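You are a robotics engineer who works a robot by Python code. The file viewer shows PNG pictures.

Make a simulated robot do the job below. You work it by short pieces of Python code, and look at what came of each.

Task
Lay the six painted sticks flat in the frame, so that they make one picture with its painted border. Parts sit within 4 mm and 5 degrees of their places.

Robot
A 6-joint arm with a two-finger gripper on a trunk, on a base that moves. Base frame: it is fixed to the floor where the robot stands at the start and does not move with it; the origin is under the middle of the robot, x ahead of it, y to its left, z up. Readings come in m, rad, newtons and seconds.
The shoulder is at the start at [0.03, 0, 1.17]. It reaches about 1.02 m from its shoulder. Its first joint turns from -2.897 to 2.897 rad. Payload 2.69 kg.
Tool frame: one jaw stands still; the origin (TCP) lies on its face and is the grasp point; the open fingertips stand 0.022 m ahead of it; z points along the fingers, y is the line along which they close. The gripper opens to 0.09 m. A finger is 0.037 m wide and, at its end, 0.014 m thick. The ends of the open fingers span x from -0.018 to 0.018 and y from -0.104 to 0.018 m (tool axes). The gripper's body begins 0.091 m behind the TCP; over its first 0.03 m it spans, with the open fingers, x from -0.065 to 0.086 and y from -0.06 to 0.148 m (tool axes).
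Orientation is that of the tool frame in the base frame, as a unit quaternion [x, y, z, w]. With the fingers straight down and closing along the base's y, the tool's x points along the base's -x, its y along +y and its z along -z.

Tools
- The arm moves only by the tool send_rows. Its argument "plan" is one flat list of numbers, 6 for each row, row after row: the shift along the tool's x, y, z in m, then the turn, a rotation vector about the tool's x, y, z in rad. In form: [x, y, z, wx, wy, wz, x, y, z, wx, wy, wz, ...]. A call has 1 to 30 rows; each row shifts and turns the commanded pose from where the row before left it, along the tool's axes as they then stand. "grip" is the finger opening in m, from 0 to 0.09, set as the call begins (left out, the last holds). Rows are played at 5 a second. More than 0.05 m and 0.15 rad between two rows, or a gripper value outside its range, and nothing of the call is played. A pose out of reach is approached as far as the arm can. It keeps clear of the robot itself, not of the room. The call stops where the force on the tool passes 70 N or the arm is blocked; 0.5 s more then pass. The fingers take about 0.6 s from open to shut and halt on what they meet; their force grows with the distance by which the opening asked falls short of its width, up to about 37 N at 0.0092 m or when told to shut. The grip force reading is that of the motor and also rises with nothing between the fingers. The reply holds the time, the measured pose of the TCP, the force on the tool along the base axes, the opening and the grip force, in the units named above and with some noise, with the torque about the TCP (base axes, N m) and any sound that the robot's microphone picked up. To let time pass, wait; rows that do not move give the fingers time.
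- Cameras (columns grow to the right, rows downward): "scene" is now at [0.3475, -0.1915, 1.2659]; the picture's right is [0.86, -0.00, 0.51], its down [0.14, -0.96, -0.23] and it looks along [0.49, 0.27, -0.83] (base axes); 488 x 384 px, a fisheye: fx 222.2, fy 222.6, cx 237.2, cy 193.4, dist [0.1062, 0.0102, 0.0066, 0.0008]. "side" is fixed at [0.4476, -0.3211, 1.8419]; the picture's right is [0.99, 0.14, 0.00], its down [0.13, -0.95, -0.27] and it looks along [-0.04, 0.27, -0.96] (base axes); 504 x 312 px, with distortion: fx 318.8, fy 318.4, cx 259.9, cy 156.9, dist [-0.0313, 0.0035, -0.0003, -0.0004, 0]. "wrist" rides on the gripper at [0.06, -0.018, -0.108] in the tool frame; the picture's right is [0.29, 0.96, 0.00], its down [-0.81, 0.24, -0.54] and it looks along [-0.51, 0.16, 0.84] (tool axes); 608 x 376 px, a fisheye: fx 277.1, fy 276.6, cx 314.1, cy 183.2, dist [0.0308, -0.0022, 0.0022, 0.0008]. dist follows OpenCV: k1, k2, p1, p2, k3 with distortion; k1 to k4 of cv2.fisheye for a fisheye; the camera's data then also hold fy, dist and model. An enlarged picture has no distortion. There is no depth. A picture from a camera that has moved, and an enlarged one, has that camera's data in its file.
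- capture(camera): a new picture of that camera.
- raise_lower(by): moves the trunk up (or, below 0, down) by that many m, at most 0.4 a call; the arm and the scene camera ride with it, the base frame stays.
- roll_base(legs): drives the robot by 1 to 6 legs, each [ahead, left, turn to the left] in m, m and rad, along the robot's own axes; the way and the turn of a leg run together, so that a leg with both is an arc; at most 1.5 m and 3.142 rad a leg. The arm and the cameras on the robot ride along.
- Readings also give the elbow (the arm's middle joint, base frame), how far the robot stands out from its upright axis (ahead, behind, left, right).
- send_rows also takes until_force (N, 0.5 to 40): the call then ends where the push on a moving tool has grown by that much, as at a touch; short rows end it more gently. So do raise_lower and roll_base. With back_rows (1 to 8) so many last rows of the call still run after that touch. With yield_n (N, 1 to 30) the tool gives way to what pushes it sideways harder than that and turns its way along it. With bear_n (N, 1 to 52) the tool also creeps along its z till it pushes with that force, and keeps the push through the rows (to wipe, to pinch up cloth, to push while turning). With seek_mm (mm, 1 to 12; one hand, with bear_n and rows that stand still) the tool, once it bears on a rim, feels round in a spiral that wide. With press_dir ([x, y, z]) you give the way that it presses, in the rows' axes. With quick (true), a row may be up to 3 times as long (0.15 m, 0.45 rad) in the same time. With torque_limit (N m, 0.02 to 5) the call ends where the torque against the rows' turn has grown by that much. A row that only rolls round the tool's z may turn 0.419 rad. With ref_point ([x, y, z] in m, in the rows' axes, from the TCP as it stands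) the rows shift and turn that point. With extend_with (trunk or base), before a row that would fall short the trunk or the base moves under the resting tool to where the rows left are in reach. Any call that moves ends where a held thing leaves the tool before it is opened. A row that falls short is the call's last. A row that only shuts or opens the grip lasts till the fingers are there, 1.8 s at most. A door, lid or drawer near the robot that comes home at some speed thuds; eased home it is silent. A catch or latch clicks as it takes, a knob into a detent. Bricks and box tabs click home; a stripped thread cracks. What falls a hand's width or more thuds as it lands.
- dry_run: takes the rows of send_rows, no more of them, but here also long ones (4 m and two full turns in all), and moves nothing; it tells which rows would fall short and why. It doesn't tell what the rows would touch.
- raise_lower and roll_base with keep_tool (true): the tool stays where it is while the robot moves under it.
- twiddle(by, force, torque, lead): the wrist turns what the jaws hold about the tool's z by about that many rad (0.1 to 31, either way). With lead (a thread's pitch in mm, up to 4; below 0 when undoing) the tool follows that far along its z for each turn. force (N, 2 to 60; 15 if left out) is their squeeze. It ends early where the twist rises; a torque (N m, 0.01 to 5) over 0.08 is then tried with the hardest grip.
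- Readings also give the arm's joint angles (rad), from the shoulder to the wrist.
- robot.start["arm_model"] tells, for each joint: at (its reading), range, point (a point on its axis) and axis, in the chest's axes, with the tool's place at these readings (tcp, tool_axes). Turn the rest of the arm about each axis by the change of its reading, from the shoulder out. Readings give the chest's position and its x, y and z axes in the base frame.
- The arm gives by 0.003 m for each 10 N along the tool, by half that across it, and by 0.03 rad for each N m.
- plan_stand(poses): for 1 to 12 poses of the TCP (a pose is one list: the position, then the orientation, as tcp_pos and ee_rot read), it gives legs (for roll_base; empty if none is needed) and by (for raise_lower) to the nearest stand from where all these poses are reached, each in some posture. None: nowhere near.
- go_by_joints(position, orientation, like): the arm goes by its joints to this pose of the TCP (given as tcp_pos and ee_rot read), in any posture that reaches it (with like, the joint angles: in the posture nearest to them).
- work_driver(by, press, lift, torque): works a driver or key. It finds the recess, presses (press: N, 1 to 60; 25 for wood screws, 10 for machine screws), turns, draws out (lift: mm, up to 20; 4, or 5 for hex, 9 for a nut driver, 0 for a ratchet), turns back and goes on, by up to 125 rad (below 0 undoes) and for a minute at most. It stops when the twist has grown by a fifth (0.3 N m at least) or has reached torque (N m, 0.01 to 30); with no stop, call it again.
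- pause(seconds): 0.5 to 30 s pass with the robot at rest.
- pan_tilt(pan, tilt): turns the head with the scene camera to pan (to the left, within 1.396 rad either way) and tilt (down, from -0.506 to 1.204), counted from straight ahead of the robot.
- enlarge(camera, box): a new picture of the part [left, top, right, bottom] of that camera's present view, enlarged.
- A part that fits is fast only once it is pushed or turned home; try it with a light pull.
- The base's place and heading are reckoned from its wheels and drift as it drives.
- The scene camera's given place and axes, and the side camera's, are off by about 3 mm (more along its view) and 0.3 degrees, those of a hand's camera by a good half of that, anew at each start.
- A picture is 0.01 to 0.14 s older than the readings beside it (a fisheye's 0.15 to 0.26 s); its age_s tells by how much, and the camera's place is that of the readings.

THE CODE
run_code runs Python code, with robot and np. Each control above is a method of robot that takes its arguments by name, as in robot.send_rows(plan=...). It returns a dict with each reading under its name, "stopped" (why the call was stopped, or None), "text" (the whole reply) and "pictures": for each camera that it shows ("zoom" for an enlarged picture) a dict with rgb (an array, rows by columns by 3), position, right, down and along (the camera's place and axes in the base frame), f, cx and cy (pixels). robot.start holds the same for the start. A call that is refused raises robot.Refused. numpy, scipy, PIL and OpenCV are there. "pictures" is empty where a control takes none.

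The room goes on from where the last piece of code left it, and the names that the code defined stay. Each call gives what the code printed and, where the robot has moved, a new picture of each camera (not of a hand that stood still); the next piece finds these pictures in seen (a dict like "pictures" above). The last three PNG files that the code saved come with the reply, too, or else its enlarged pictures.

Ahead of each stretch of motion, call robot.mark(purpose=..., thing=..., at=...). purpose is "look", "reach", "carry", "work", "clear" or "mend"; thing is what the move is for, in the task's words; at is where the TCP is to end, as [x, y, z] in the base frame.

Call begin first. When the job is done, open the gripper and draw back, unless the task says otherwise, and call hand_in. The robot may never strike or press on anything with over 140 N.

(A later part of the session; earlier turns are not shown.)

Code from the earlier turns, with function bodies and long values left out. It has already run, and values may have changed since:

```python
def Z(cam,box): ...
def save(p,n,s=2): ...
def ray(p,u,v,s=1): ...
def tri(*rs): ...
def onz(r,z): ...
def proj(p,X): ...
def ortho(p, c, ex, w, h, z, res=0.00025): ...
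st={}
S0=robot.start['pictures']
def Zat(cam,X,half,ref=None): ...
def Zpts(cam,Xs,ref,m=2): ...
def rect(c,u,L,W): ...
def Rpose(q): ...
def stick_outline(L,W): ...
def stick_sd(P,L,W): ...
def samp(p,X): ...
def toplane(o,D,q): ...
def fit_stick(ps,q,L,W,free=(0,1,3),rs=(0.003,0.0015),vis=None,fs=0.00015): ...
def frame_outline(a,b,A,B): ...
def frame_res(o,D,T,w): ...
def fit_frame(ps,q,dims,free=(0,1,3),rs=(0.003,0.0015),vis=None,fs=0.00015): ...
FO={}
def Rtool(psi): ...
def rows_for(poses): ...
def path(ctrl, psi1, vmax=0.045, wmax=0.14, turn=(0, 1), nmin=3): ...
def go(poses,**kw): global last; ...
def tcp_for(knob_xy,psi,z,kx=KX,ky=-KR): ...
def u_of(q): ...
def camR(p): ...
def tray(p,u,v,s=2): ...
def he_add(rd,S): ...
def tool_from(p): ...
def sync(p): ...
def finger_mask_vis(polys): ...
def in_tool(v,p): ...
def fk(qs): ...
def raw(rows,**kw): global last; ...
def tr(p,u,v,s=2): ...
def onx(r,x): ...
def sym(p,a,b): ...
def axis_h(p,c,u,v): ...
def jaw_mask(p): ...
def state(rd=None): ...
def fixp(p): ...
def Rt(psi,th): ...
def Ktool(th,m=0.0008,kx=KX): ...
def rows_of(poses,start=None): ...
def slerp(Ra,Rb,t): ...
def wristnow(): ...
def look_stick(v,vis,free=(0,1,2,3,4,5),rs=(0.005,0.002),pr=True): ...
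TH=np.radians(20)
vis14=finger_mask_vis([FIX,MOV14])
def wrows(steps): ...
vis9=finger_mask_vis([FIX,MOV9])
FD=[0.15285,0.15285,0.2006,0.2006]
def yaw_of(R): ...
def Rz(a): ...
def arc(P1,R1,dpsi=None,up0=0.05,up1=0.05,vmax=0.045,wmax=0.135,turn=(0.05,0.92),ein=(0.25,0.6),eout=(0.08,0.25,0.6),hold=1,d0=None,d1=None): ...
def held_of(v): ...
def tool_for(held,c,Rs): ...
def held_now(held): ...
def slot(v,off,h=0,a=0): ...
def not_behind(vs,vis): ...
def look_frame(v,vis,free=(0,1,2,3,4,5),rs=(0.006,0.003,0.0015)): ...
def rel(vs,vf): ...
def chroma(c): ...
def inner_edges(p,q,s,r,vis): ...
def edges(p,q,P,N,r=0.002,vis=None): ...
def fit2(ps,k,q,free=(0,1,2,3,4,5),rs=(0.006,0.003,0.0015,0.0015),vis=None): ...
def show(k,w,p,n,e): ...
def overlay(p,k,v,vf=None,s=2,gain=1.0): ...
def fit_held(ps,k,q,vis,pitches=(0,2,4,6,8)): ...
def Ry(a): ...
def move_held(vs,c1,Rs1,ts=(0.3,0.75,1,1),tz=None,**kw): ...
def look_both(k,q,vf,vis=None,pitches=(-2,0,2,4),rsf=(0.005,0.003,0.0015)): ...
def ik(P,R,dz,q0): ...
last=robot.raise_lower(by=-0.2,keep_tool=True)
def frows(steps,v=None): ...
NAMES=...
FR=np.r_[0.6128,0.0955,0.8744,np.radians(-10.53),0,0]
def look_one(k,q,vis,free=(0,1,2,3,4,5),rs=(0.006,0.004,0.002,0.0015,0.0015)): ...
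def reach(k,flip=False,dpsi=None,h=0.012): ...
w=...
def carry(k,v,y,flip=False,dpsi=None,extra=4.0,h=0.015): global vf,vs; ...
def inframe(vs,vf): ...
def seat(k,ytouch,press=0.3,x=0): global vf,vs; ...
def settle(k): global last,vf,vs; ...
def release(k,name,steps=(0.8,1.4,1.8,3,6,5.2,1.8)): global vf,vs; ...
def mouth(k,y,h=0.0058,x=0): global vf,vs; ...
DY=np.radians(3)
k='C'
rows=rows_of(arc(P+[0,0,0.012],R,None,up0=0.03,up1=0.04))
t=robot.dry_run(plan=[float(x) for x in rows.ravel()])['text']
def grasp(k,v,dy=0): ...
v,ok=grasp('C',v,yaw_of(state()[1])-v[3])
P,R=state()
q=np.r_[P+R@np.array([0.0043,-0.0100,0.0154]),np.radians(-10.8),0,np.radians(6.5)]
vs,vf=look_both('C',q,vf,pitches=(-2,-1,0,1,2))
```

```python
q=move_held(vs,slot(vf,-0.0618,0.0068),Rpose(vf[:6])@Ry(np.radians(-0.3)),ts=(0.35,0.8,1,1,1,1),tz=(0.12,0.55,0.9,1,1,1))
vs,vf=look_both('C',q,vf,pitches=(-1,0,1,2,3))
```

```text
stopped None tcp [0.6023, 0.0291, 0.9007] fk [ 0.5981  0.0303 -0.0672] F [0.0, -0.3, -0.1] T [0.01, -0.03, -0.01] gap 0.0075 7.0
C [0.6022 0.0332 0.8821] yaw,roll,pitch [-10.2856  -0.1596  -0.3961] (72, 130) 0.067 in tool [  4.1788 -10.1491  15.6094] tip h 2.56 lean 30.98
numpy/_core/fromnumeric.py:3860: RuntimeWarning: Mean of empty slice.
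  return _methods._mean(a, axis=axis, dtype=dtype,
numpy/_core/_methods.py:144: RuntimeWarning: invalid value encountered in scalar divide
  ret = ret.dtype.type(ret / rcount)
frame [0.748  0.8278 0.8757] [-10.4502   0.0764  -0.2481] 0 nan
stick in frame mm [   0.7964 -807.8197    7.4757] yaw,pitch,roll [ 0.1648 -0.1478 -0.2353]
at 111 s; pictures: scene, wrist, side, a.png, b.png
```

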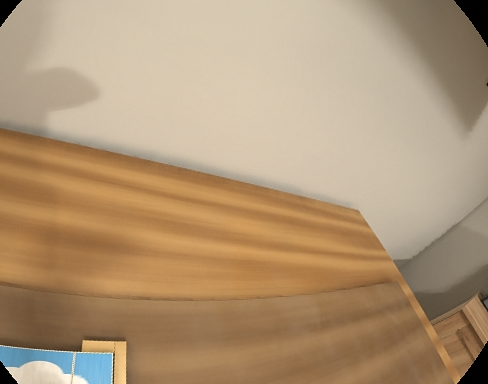

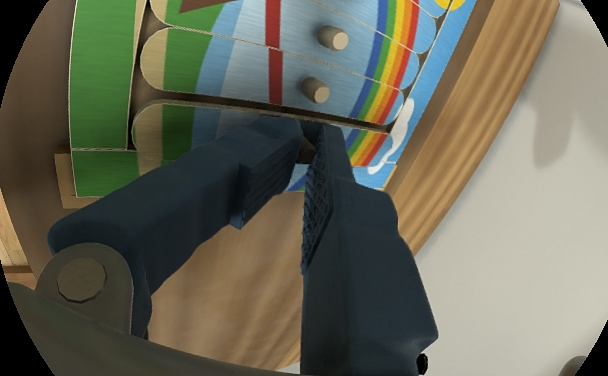

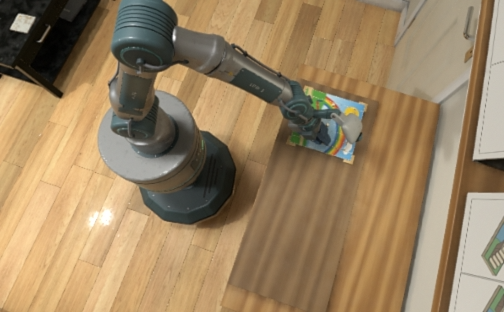

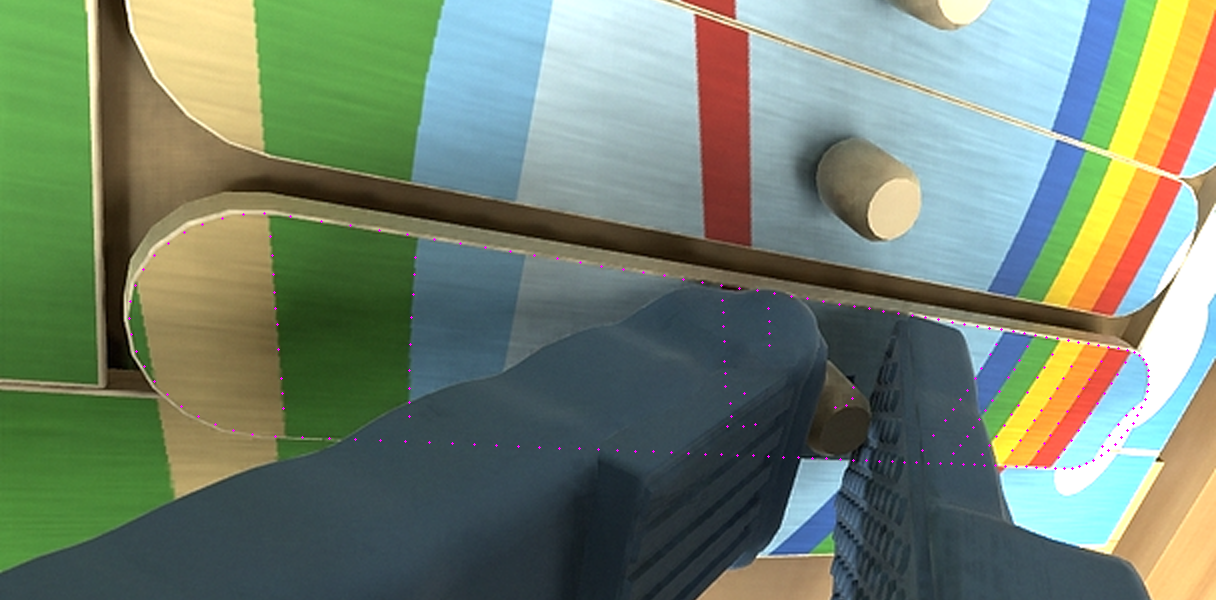

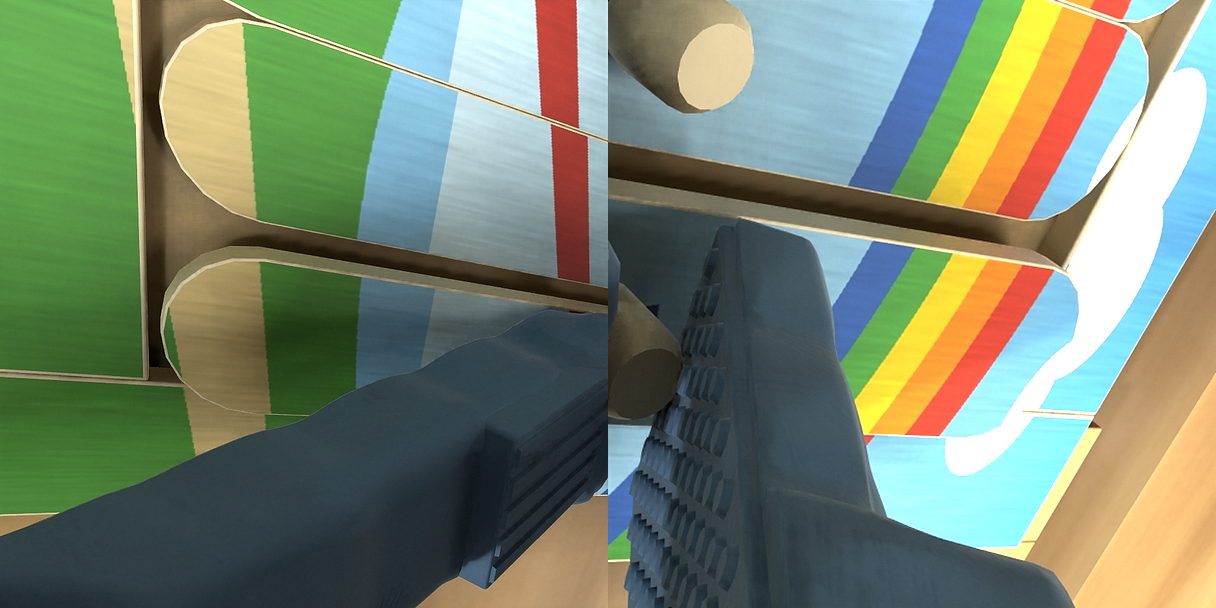

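```python
def look_last(q,vis=None):
    vis=vis or vis9
    S=wristnow();ps=fixp(Zpts('wrist',rect(q[:3],u_of(q),0.162,0.03),S));pp=[]
    for a in(-1,1):
        for b in(-1,1): pp.append(fixp(Zpts('wrist',rect(slot(FR,b*0.05,0,a*0.05),u_of(FR),0.112,0.112),S,0)))
    pe=[fixp(Zpts('wrist',rect(q[:3]+a*0.05*u_of(q),u_of(q),0.075,0.04),S)) for a in(-1,1)]
    vs,n,e=fit_held([ps]+pe,'C',q,vis,(-2,0,2));show('C',vs,ps,n,e)
    nb=not_behind(vs,vis)
    vb,n,e=fit2([ps]+pe,'B',np.r_[slot(FR,-0.0364,0,0.0006),FR[3],0,0],vis=nb,rs=(0.003,0.002,0.0015,0.0015));show('B',vb,ps,n,e)
    g_=np.r_[slot(vb,0.03638,0,-0.00062),vb[3],0,vb[5]]
    w,n,e,_=fit_frame(pp+pe,g_,FD,free=(0,1,2,3,4,5),rs=(0.0015,0.0015),vis=nb)
    print('frame',w[:3],np.degrees(w[3:6]),n,round(e,3));print('C in frame',inframe(vs,w));print('B in frame',inframe(vb,w));print('C to B',inframe(vs,vb))
    save(overlay(ps,'C',vs,w,gain=1.5)[300:900],'a.png',1)
    save(np.clip(np.hstack([p['rgb'] for p in pe])*1.4,0,255).astype(np.uint8),'b.png',1)
    return vs,w
vs,vf=look_last(vs)
```

```text
C [0.6022 0.0332 0.8821] yaw,roll,pitch [-10.282   -0.1087  -0.4354] (73, 130) 0.086 in tool [  4.169  -10.1507  15.618 ] tip h 2.56 lean 30.93
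B [0.607  0.0602 0.8749] yaw,roll,pitch [-10.3774   0.0415  -0.2416] (211, 206) 0.048 in tool [ 31.5659 -12.1474  22.5661] tip h 9.57 lean 31.12
frame [ 0.5472 -0.2652  0.8741] [-10.3106   0.0872  -0.373 ] 0 nan
C in frame (array([  0.803 , 303.4077,   7.5284]), array([ 0.0287, -0.0624, -0.1957]))
B in frame (array([  0.6492, 330.8145,   0.3384]), array([-0.067 ,  0.1313, -0.0462]))
C to B (array([  0.1693, -27.4124,   7.1683]), array([ 0.0956, -0.1938, -0.1498]))
at 111 s; pictures: a.png, b.png
```

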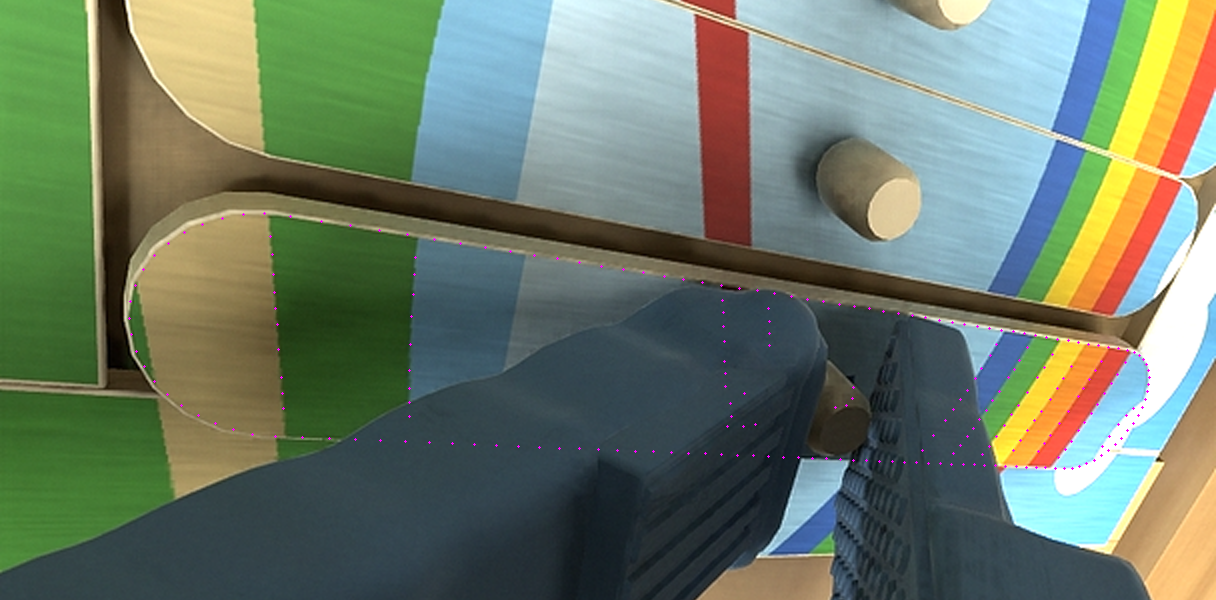

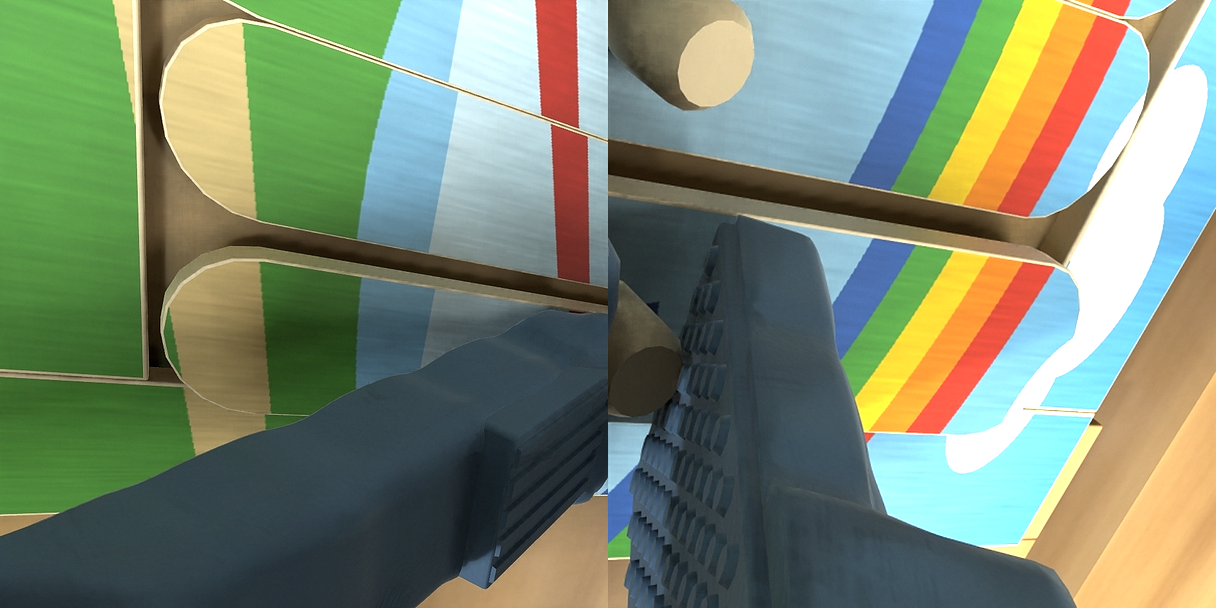

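```python
def look_last(q,vis=None):
    vis=vis or vis9
    S=wristnow();ps=fixp(Zpts('wrist',rect(q[:3],u_of(q),0.162,0.03),S))
    pe=[fixp(Zpts('wrist',rect(q[:3]+a*0.05*u_of(q),u_of(q),0.075,0.04),S)) for a in(-1,1)]
    vs,n,e=fit_held([ps]+pe,'C',q,vis,(-2,0,2));show('C',vs,ps,n,e)
    vb,n,e=fit2([ps]+pe,'B',np.r_[slot(FR,-0.0364,0,0.0006),FR[3],0,0],vis=not_behind(vs,vis),rs=(0.004,0.003,0.002,0.0015,0.0015));show('B',vb,ps,n,e)
    w=np.r_[slot(vb,0.03638,0,-0.00063),vb[3:6],FD];rel(vs,w)
    save(overlay(ps,'C',vs,w,gain=1.5)[300:900],'a.png',1)
    save(np.clip(np.hstack([p['rgb'] for p in pe])*1.4,0,255).astype(np.uint8),'b.png',1)
    return vs,w
vf=np.r_[FR,FD];hd=held_of(vs)
raw(frows([(-0.35,0.9,-0.7),(-0.2,0.55,-0.9),(0,0,0)]))
vs,vf=look_last(held_now(hd))
```

```text
stopped None tcp [0.6009, 0.0305, 0.8988] fk [ 0.598   0.0315 -0.0688] F [-0.7, 1.1, -0.1] T [0.0, 0.0, 0.01] gap 0.0075 6.6
C [0.6008 0.0346 0.8801] yaw,roll,pitch [-10.3835  -0.1703  -0.3407] (75, 130) 0.086 in tool [  4.1662 -10.1523  15.6396] tip h 2.58 lean 30.93
B [0.6056 0.0602 0.874 ] yaw,roll,pitch [-10.4773   0.029   -0.1706] (117, 208) 0.056 in tool [ 30.196  -11.5189  21.7598] tip h 8.55 lean 31.08
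stick in frame mm [  0.5964 -62.4461   6.1181] yaw,pitch,roll [ 0.0939 -0.17   -0.199 ]
at 112 s; pictures: scene, wrist, side, a.png, b.png
```

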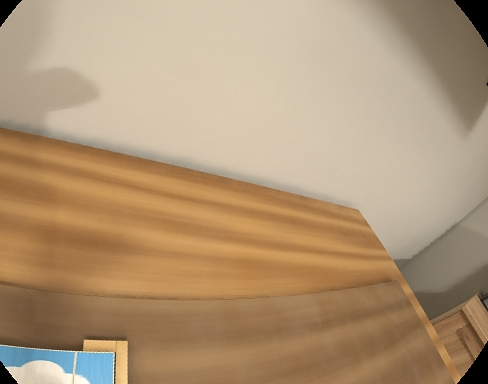

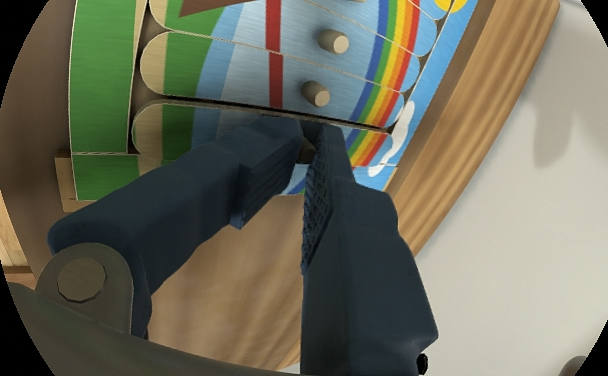

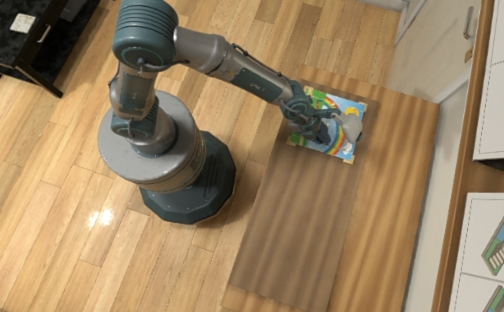

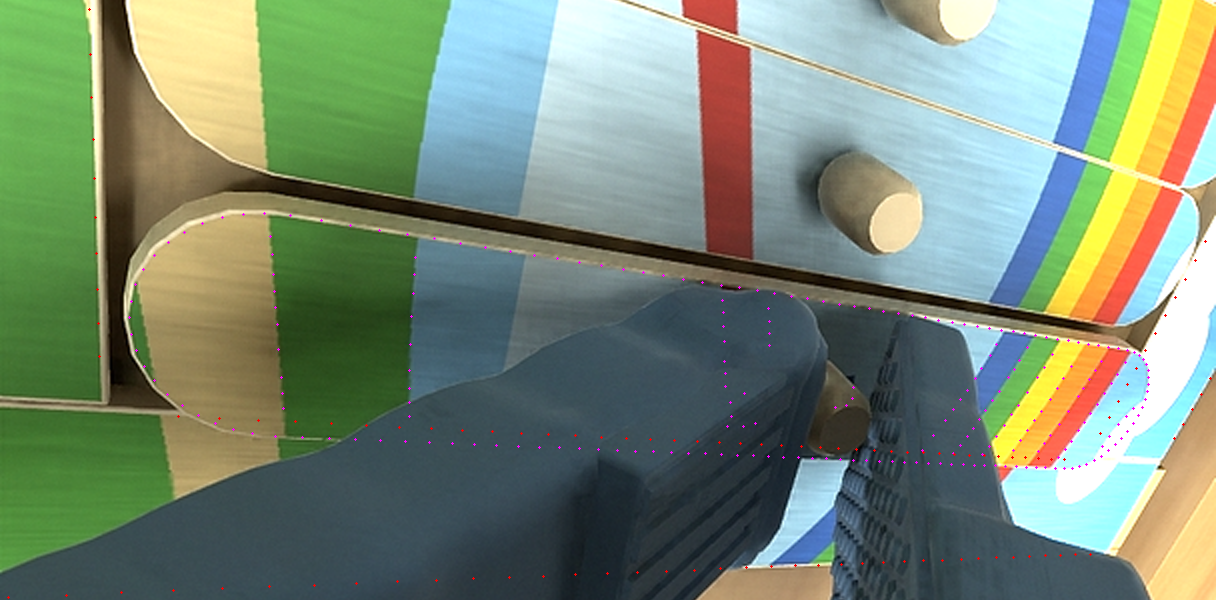

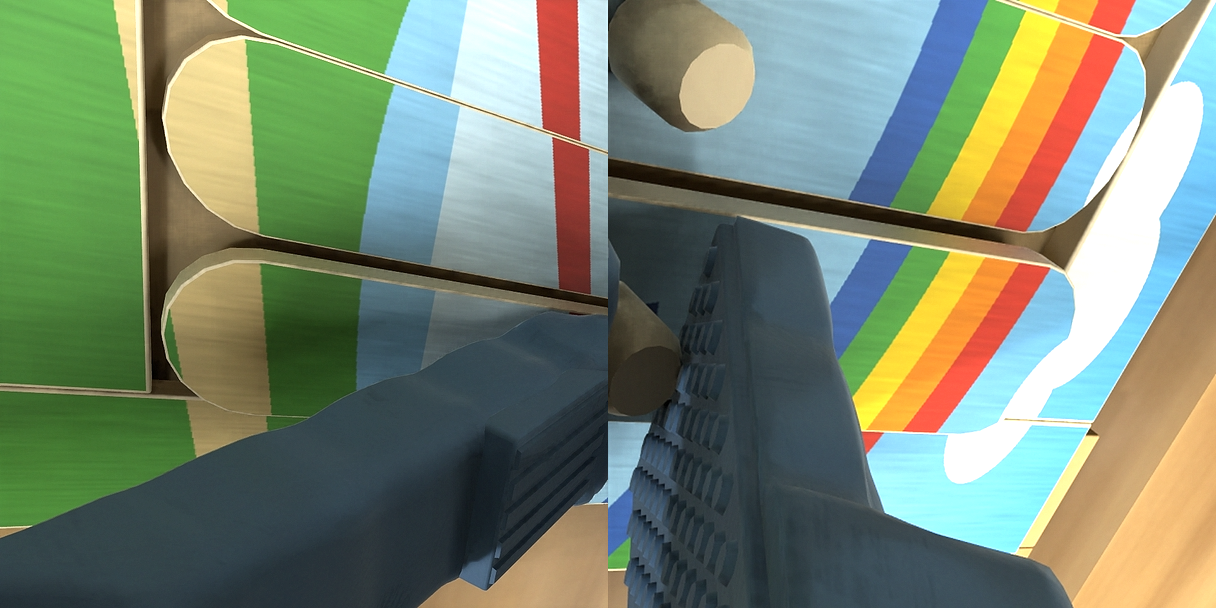

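```python
hd=held_of(vs)
raw(frows([(-0.4,0,-1.0),(0,0,-1.3),(0,0,-1.3),(0,0,-1.1),(0,0,-0.8),(0,0,-0.6),(0,0,-0.5)]),until_force=2.8)
vs,vf=look_last(held_now(hd))
```

```text
stopped stopped in row 7: the force on the tool changed by as much as was asked; the commanded pose now lies on the row's line, as far along as the tool got tcp [0.6014, 0.0295, 0.8928] fk [ 0.5971  0.0315 -0.0743] F [-0.6, 0.0, 2.0] T [0.03, 0.06, -0.04] gap 0.0075 5.8
C [0.6013 0.0337 0.8743] yaw,roll,pitch [-10.6657   0.0536  -0.1224] (116, 128) 0.089 in tool [  4.2389 -10.1099  15.5362] tip h 2.52 lean 31.23
B [0.6074 0.0585 0.8743] yaw,roll,pitch [-10.5792   0.1715  -0.2826] (149, 195) 0.061 in tool [29.5769 -7.1801 17.1381] tip h 2.35 lean 31.06
stick in frame mm [ -0.8108 -61.8965   0.0307] yaw,pitch,roll [-0.0869  0.1599 -0.1183]
at 114 s; pictures: scene, wrist, side, a.png, b.png
```

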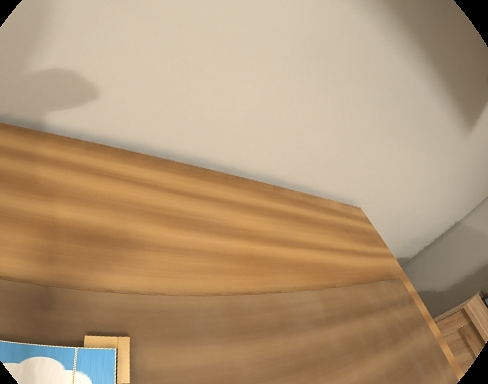

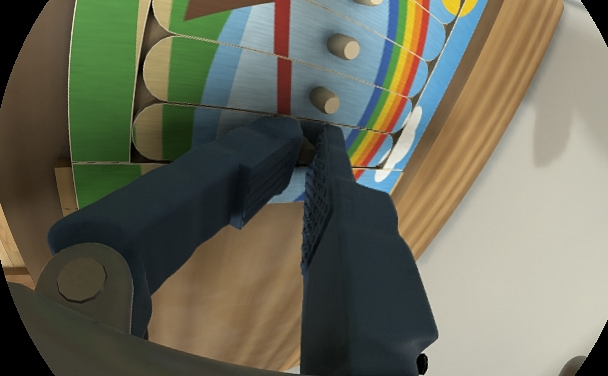

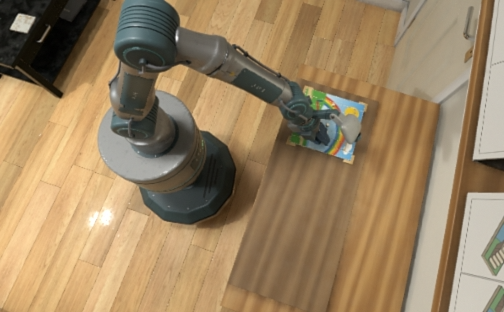

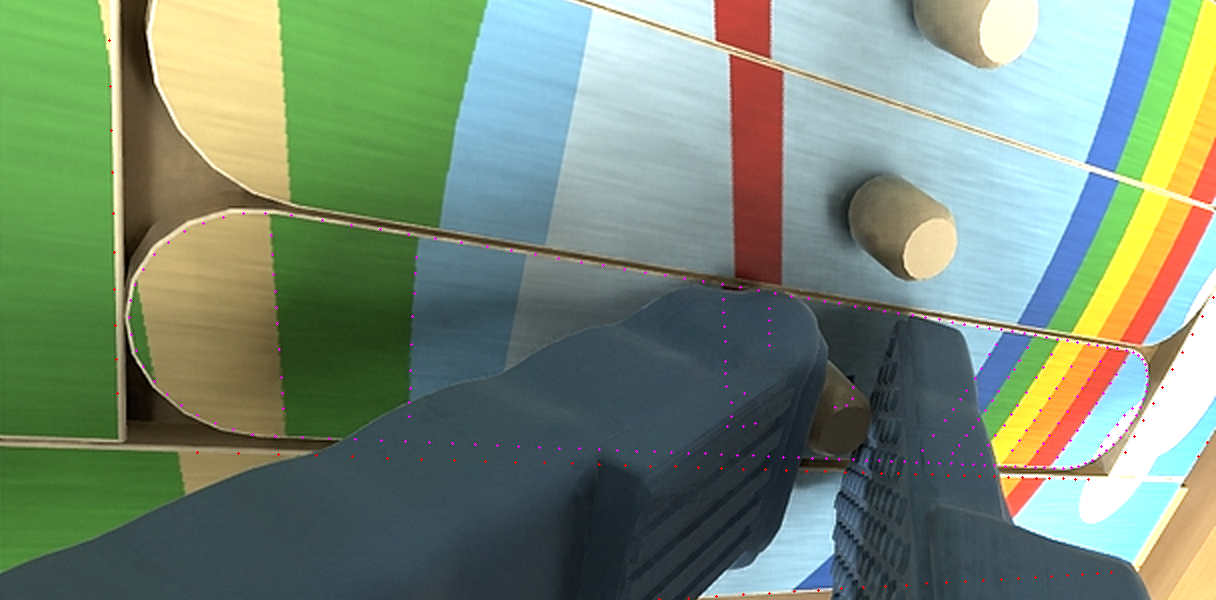

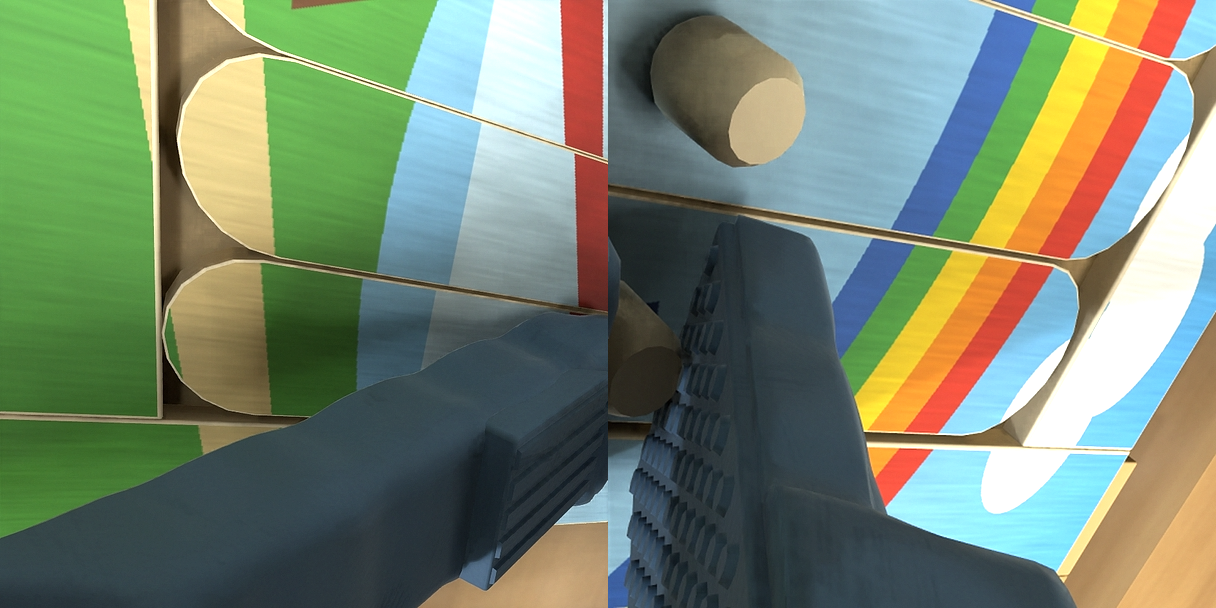

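```python
Pend=np.array([0.50,-0.13,1.08])
robot.mark(purpose='clear',thing=NAMES['C'],at=[float(x) for x in Pend])
raw(frows([(0,0,s) for s in(0.7,1.4,1.9,4,10,22,28,14)]),grip=0.014)
rows=rows_of(arc(Pend,Rt(FR[3],np.radians(10)),None,d0=[-0.005,-0.01,0.04],d1=[0.03,0.045,-0.02]))
t=robot.dry_run(plan=[float(x) for x in rows.ravel()])['text'];print(len(rows),t)
assert 'every row is in reach' in t
raw(rows,grip=0.09)
S=wristnow()
pp=[fixp(Zpts('wrist',rect(slot(FR,b*0.05,0,a*0.05),u_of(FR),0.115,0.115),S,0)) for a in(-1,1) for b in(-1,1)]
sp=[Zpts('side',rect(slot(FR,b*0.05,0,a*0.05),u_of(FR),0.115,0.115),S0,0) for a in(-1,1) for b in(-1,1)]
for nm,ps_,free in(('wrist',pp,(0,1,2,3,4,5)),('side',sp,(0,1,3))):
    w,n,e,_=fit_frame(ps_,FR,FD,free=(0,1,3),rs=(0.006,0.003))
    w,n,e,_=fit_frame(ps_,w[:6],FD,free=free,rs=(0.002,0.0015));print(nm,'frame',w[:3],np.degrees(w[3:6]),n,round(e,3))
    for i,k in enumerate('DEFABC'):
        v,n,e=fit2(ps_,k,np.r_[slot(w,0.0634-0.025*i),w[3:6]],free=free,rs=(0.003,0.002,0.0015,0.0015))
        c,a=inframe(v,w);print(k,'off its place mm',np.round(c-[0,62.5-25*i,0],2),'yaw,pitch,roll',np.round(a,2),n,e)
fs_=Zpts('side',rect(FR[:3],u_of(FR),0.23,0.23),S0);fw=fixp(Zpts('wrist',rect(FR[:3],u_of(FR),0.22,0.22),S))
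save(ortho(fs_,w[:2],[np.sin(w[3]),-np.cos(w[3])],0.22,0.22,w[2]),'a.png',1);save(fw,'b.png')
```

```text
stopped None tcp [0.6019, 0.0299, 0.9768] fk [0.5973 0.0312 0.0092] F [0.2, -0.4, -0.5] T [0.01, -0.01, 0.0] gap 0.0134 0.0
10 every row is in reach
stopped None tcp [0.4994, -0.1293, 1.0772] fk [ 0.4945 -0.1273  0.109 ] F [0.0, 0.3, 0.3] T [0.01, -0.01, -0.01] gap 0.0897 0.1
Traceback (most recent call last):
  File "code65", line 10, in <module>
    pp=[fixp(Zpts('wrist',rect(slot(FR,b*0.05,0,a*0.05),u_of(FR),0.115,0.115),S,0)) for a in(-1,1) for b in(-1,1)]
             ~~~~^^^^^^^^^^^^^^^^^^^^^^^^^^^^^^^^^^^^^^^^^^^^^^^^^^^^^^^^^^^^^^^^^
  File "code7", line 6, in Zpts
    return Z(cam,b)
  File "code2", line 3, in Z
    return robot.enlarge(camera=cam,box=box)['pictures']['zoom']
           ~~~~~~~~~~~~~^^^^^^^^^^^^^^^^^^^^
Refused: -18 is not a number from 0 to 376
at 119 s; pictures: scene, wrist, side
```

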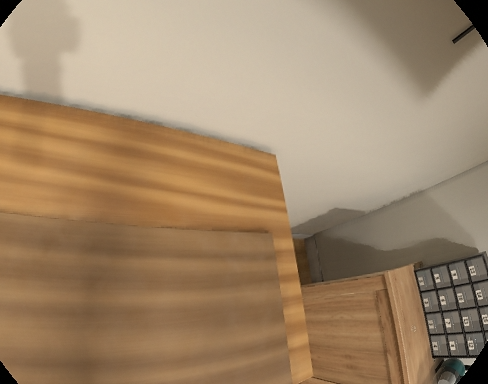

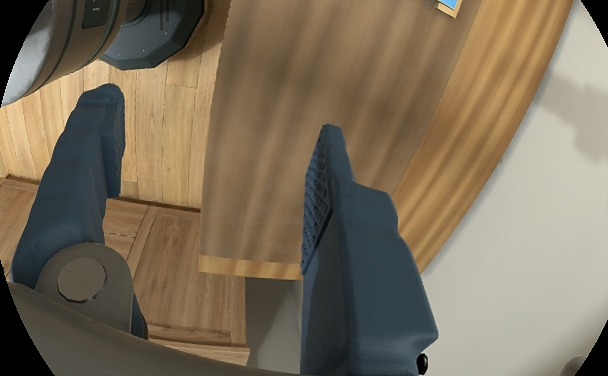

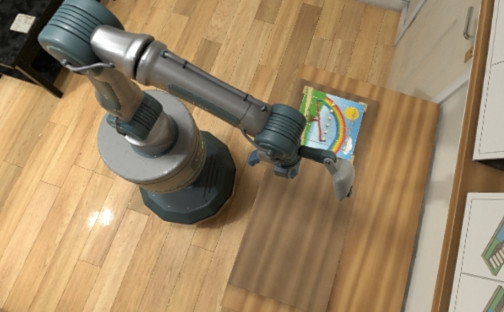

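```python
sp=[Zpts('side',rect(slot(FR,b*0.05,0,a*0.05),u_of(FR),0.115,0.115),S0,0) for a in(-1,1) for b in(-1,1)]
w0=FO['si'][0]
w,n,e,_=fit_frame(sp,w0[:6],w0[6:],free=(0,1,3),rs=(0.004,0.002,0.002));print('frame moved mm',1000*(w[:2]-w0[:2]),np.degrees(w[3]-w0[3]),n,round(e,3))
for i,k in enumerate('DEFABC'):
    v,n,e=fit2(sp,k,np.r_[slot(w,0.0634-0.025*i),w[3:6]],free=(0,1,3),rs=(0.003,0.002,0.0015,0.0015))
    c,a=inframe(v,w);print(k,'off its place mm',np.round(c-[0,62.5-25*i,0],2),'yaw',np.round(a[0],2),n,e)
fs_=Zpts('side',rect(FR[:3],u_of(FR),0.22,0.22),S0)
save(ortho(fs_,w[:2],[np.sin(w[3]),-np.cos(w[3])],0.22,0.22,w[2]),'a.png',1)
save(np.vstack([np.hstack([sp[1]['rgb'],sp[3]['rgb']]),np.hstack([sp[0]['rgb'],sp[2]['rgb']])]),'b.png',1.5)
```

```text
frame moved mm [0.0737 0.3781] 0.07812707277759999 297 0.112
D off its place mm [-0.67  0.91  0.  ] yaw 0.02 (130, 241) 0.093
E off its place mm [-1.06  0.87  0.  ] yaw -0.1 (132, 282) 0.115
F off its place mm [0.06 0.85 0.  ] yaw 0.05 (139, 346) 0.124
A off its place mm [-0.86  1.07  0.  ] yaw -0.02 (98, 334) 0.128
B off its place mm [0.78 0.77 0.  ] yaw 0.1 (156, 215) 0.117
C off its place mm [-0.73  0.38  0.  ] yaw 0.03 (227, 206) 0.133
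at 119 s; pictures: a.png, b.png
```

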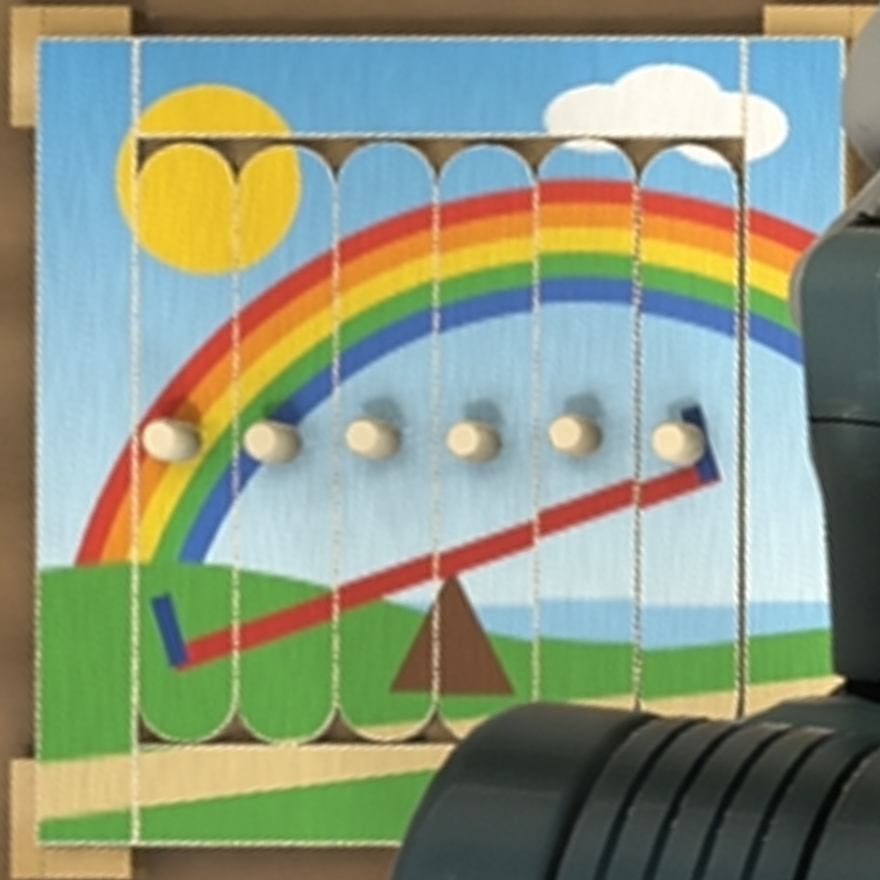

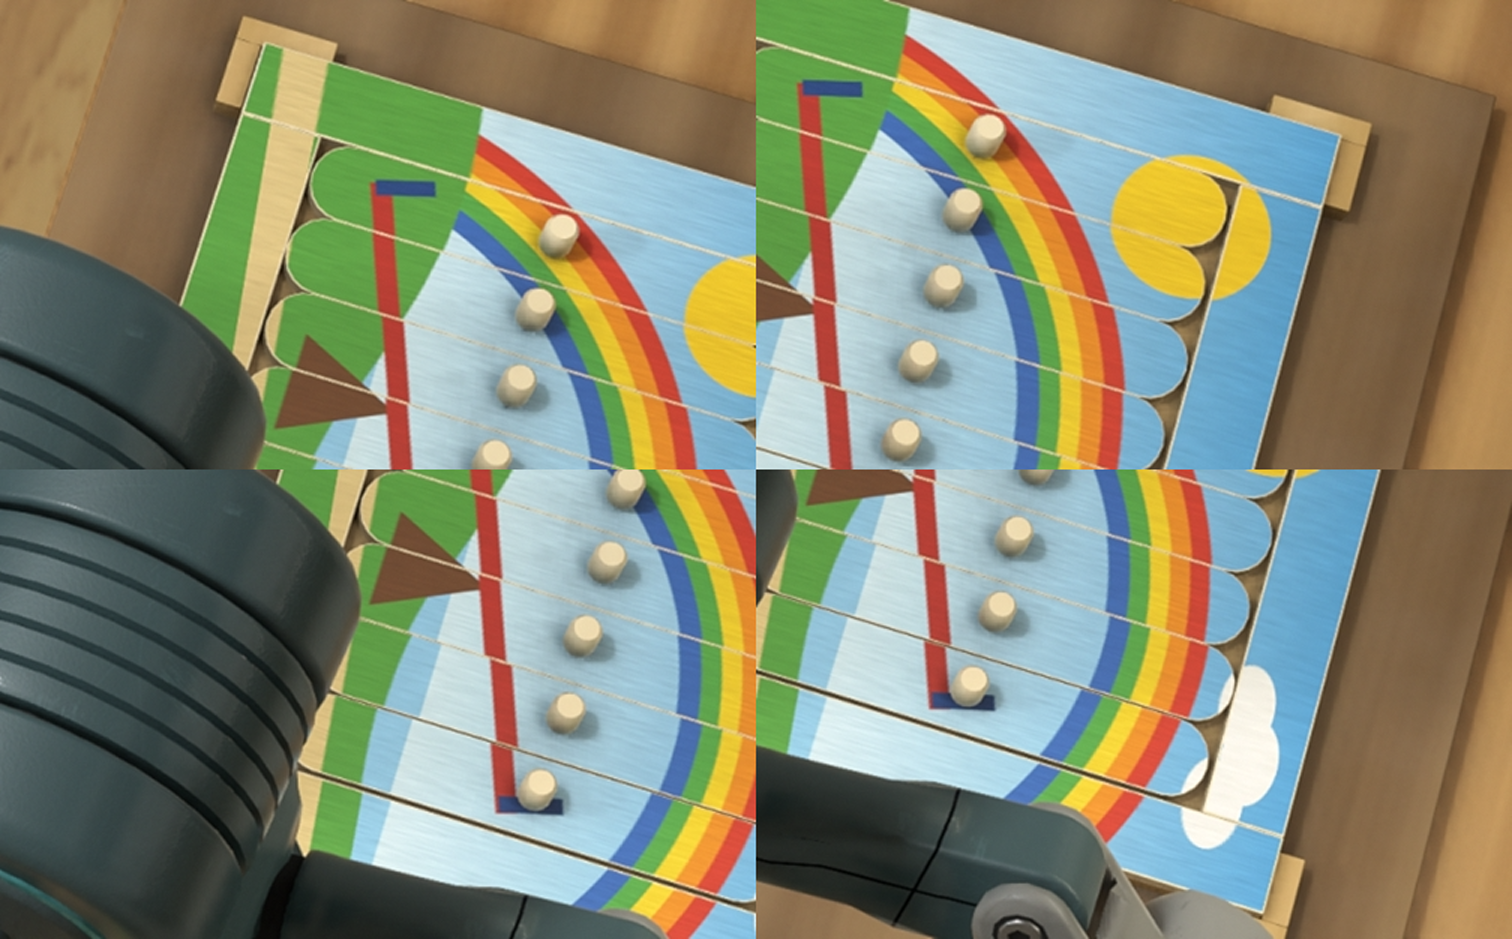

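Request:
hand_in()

```text
Handed in.
```

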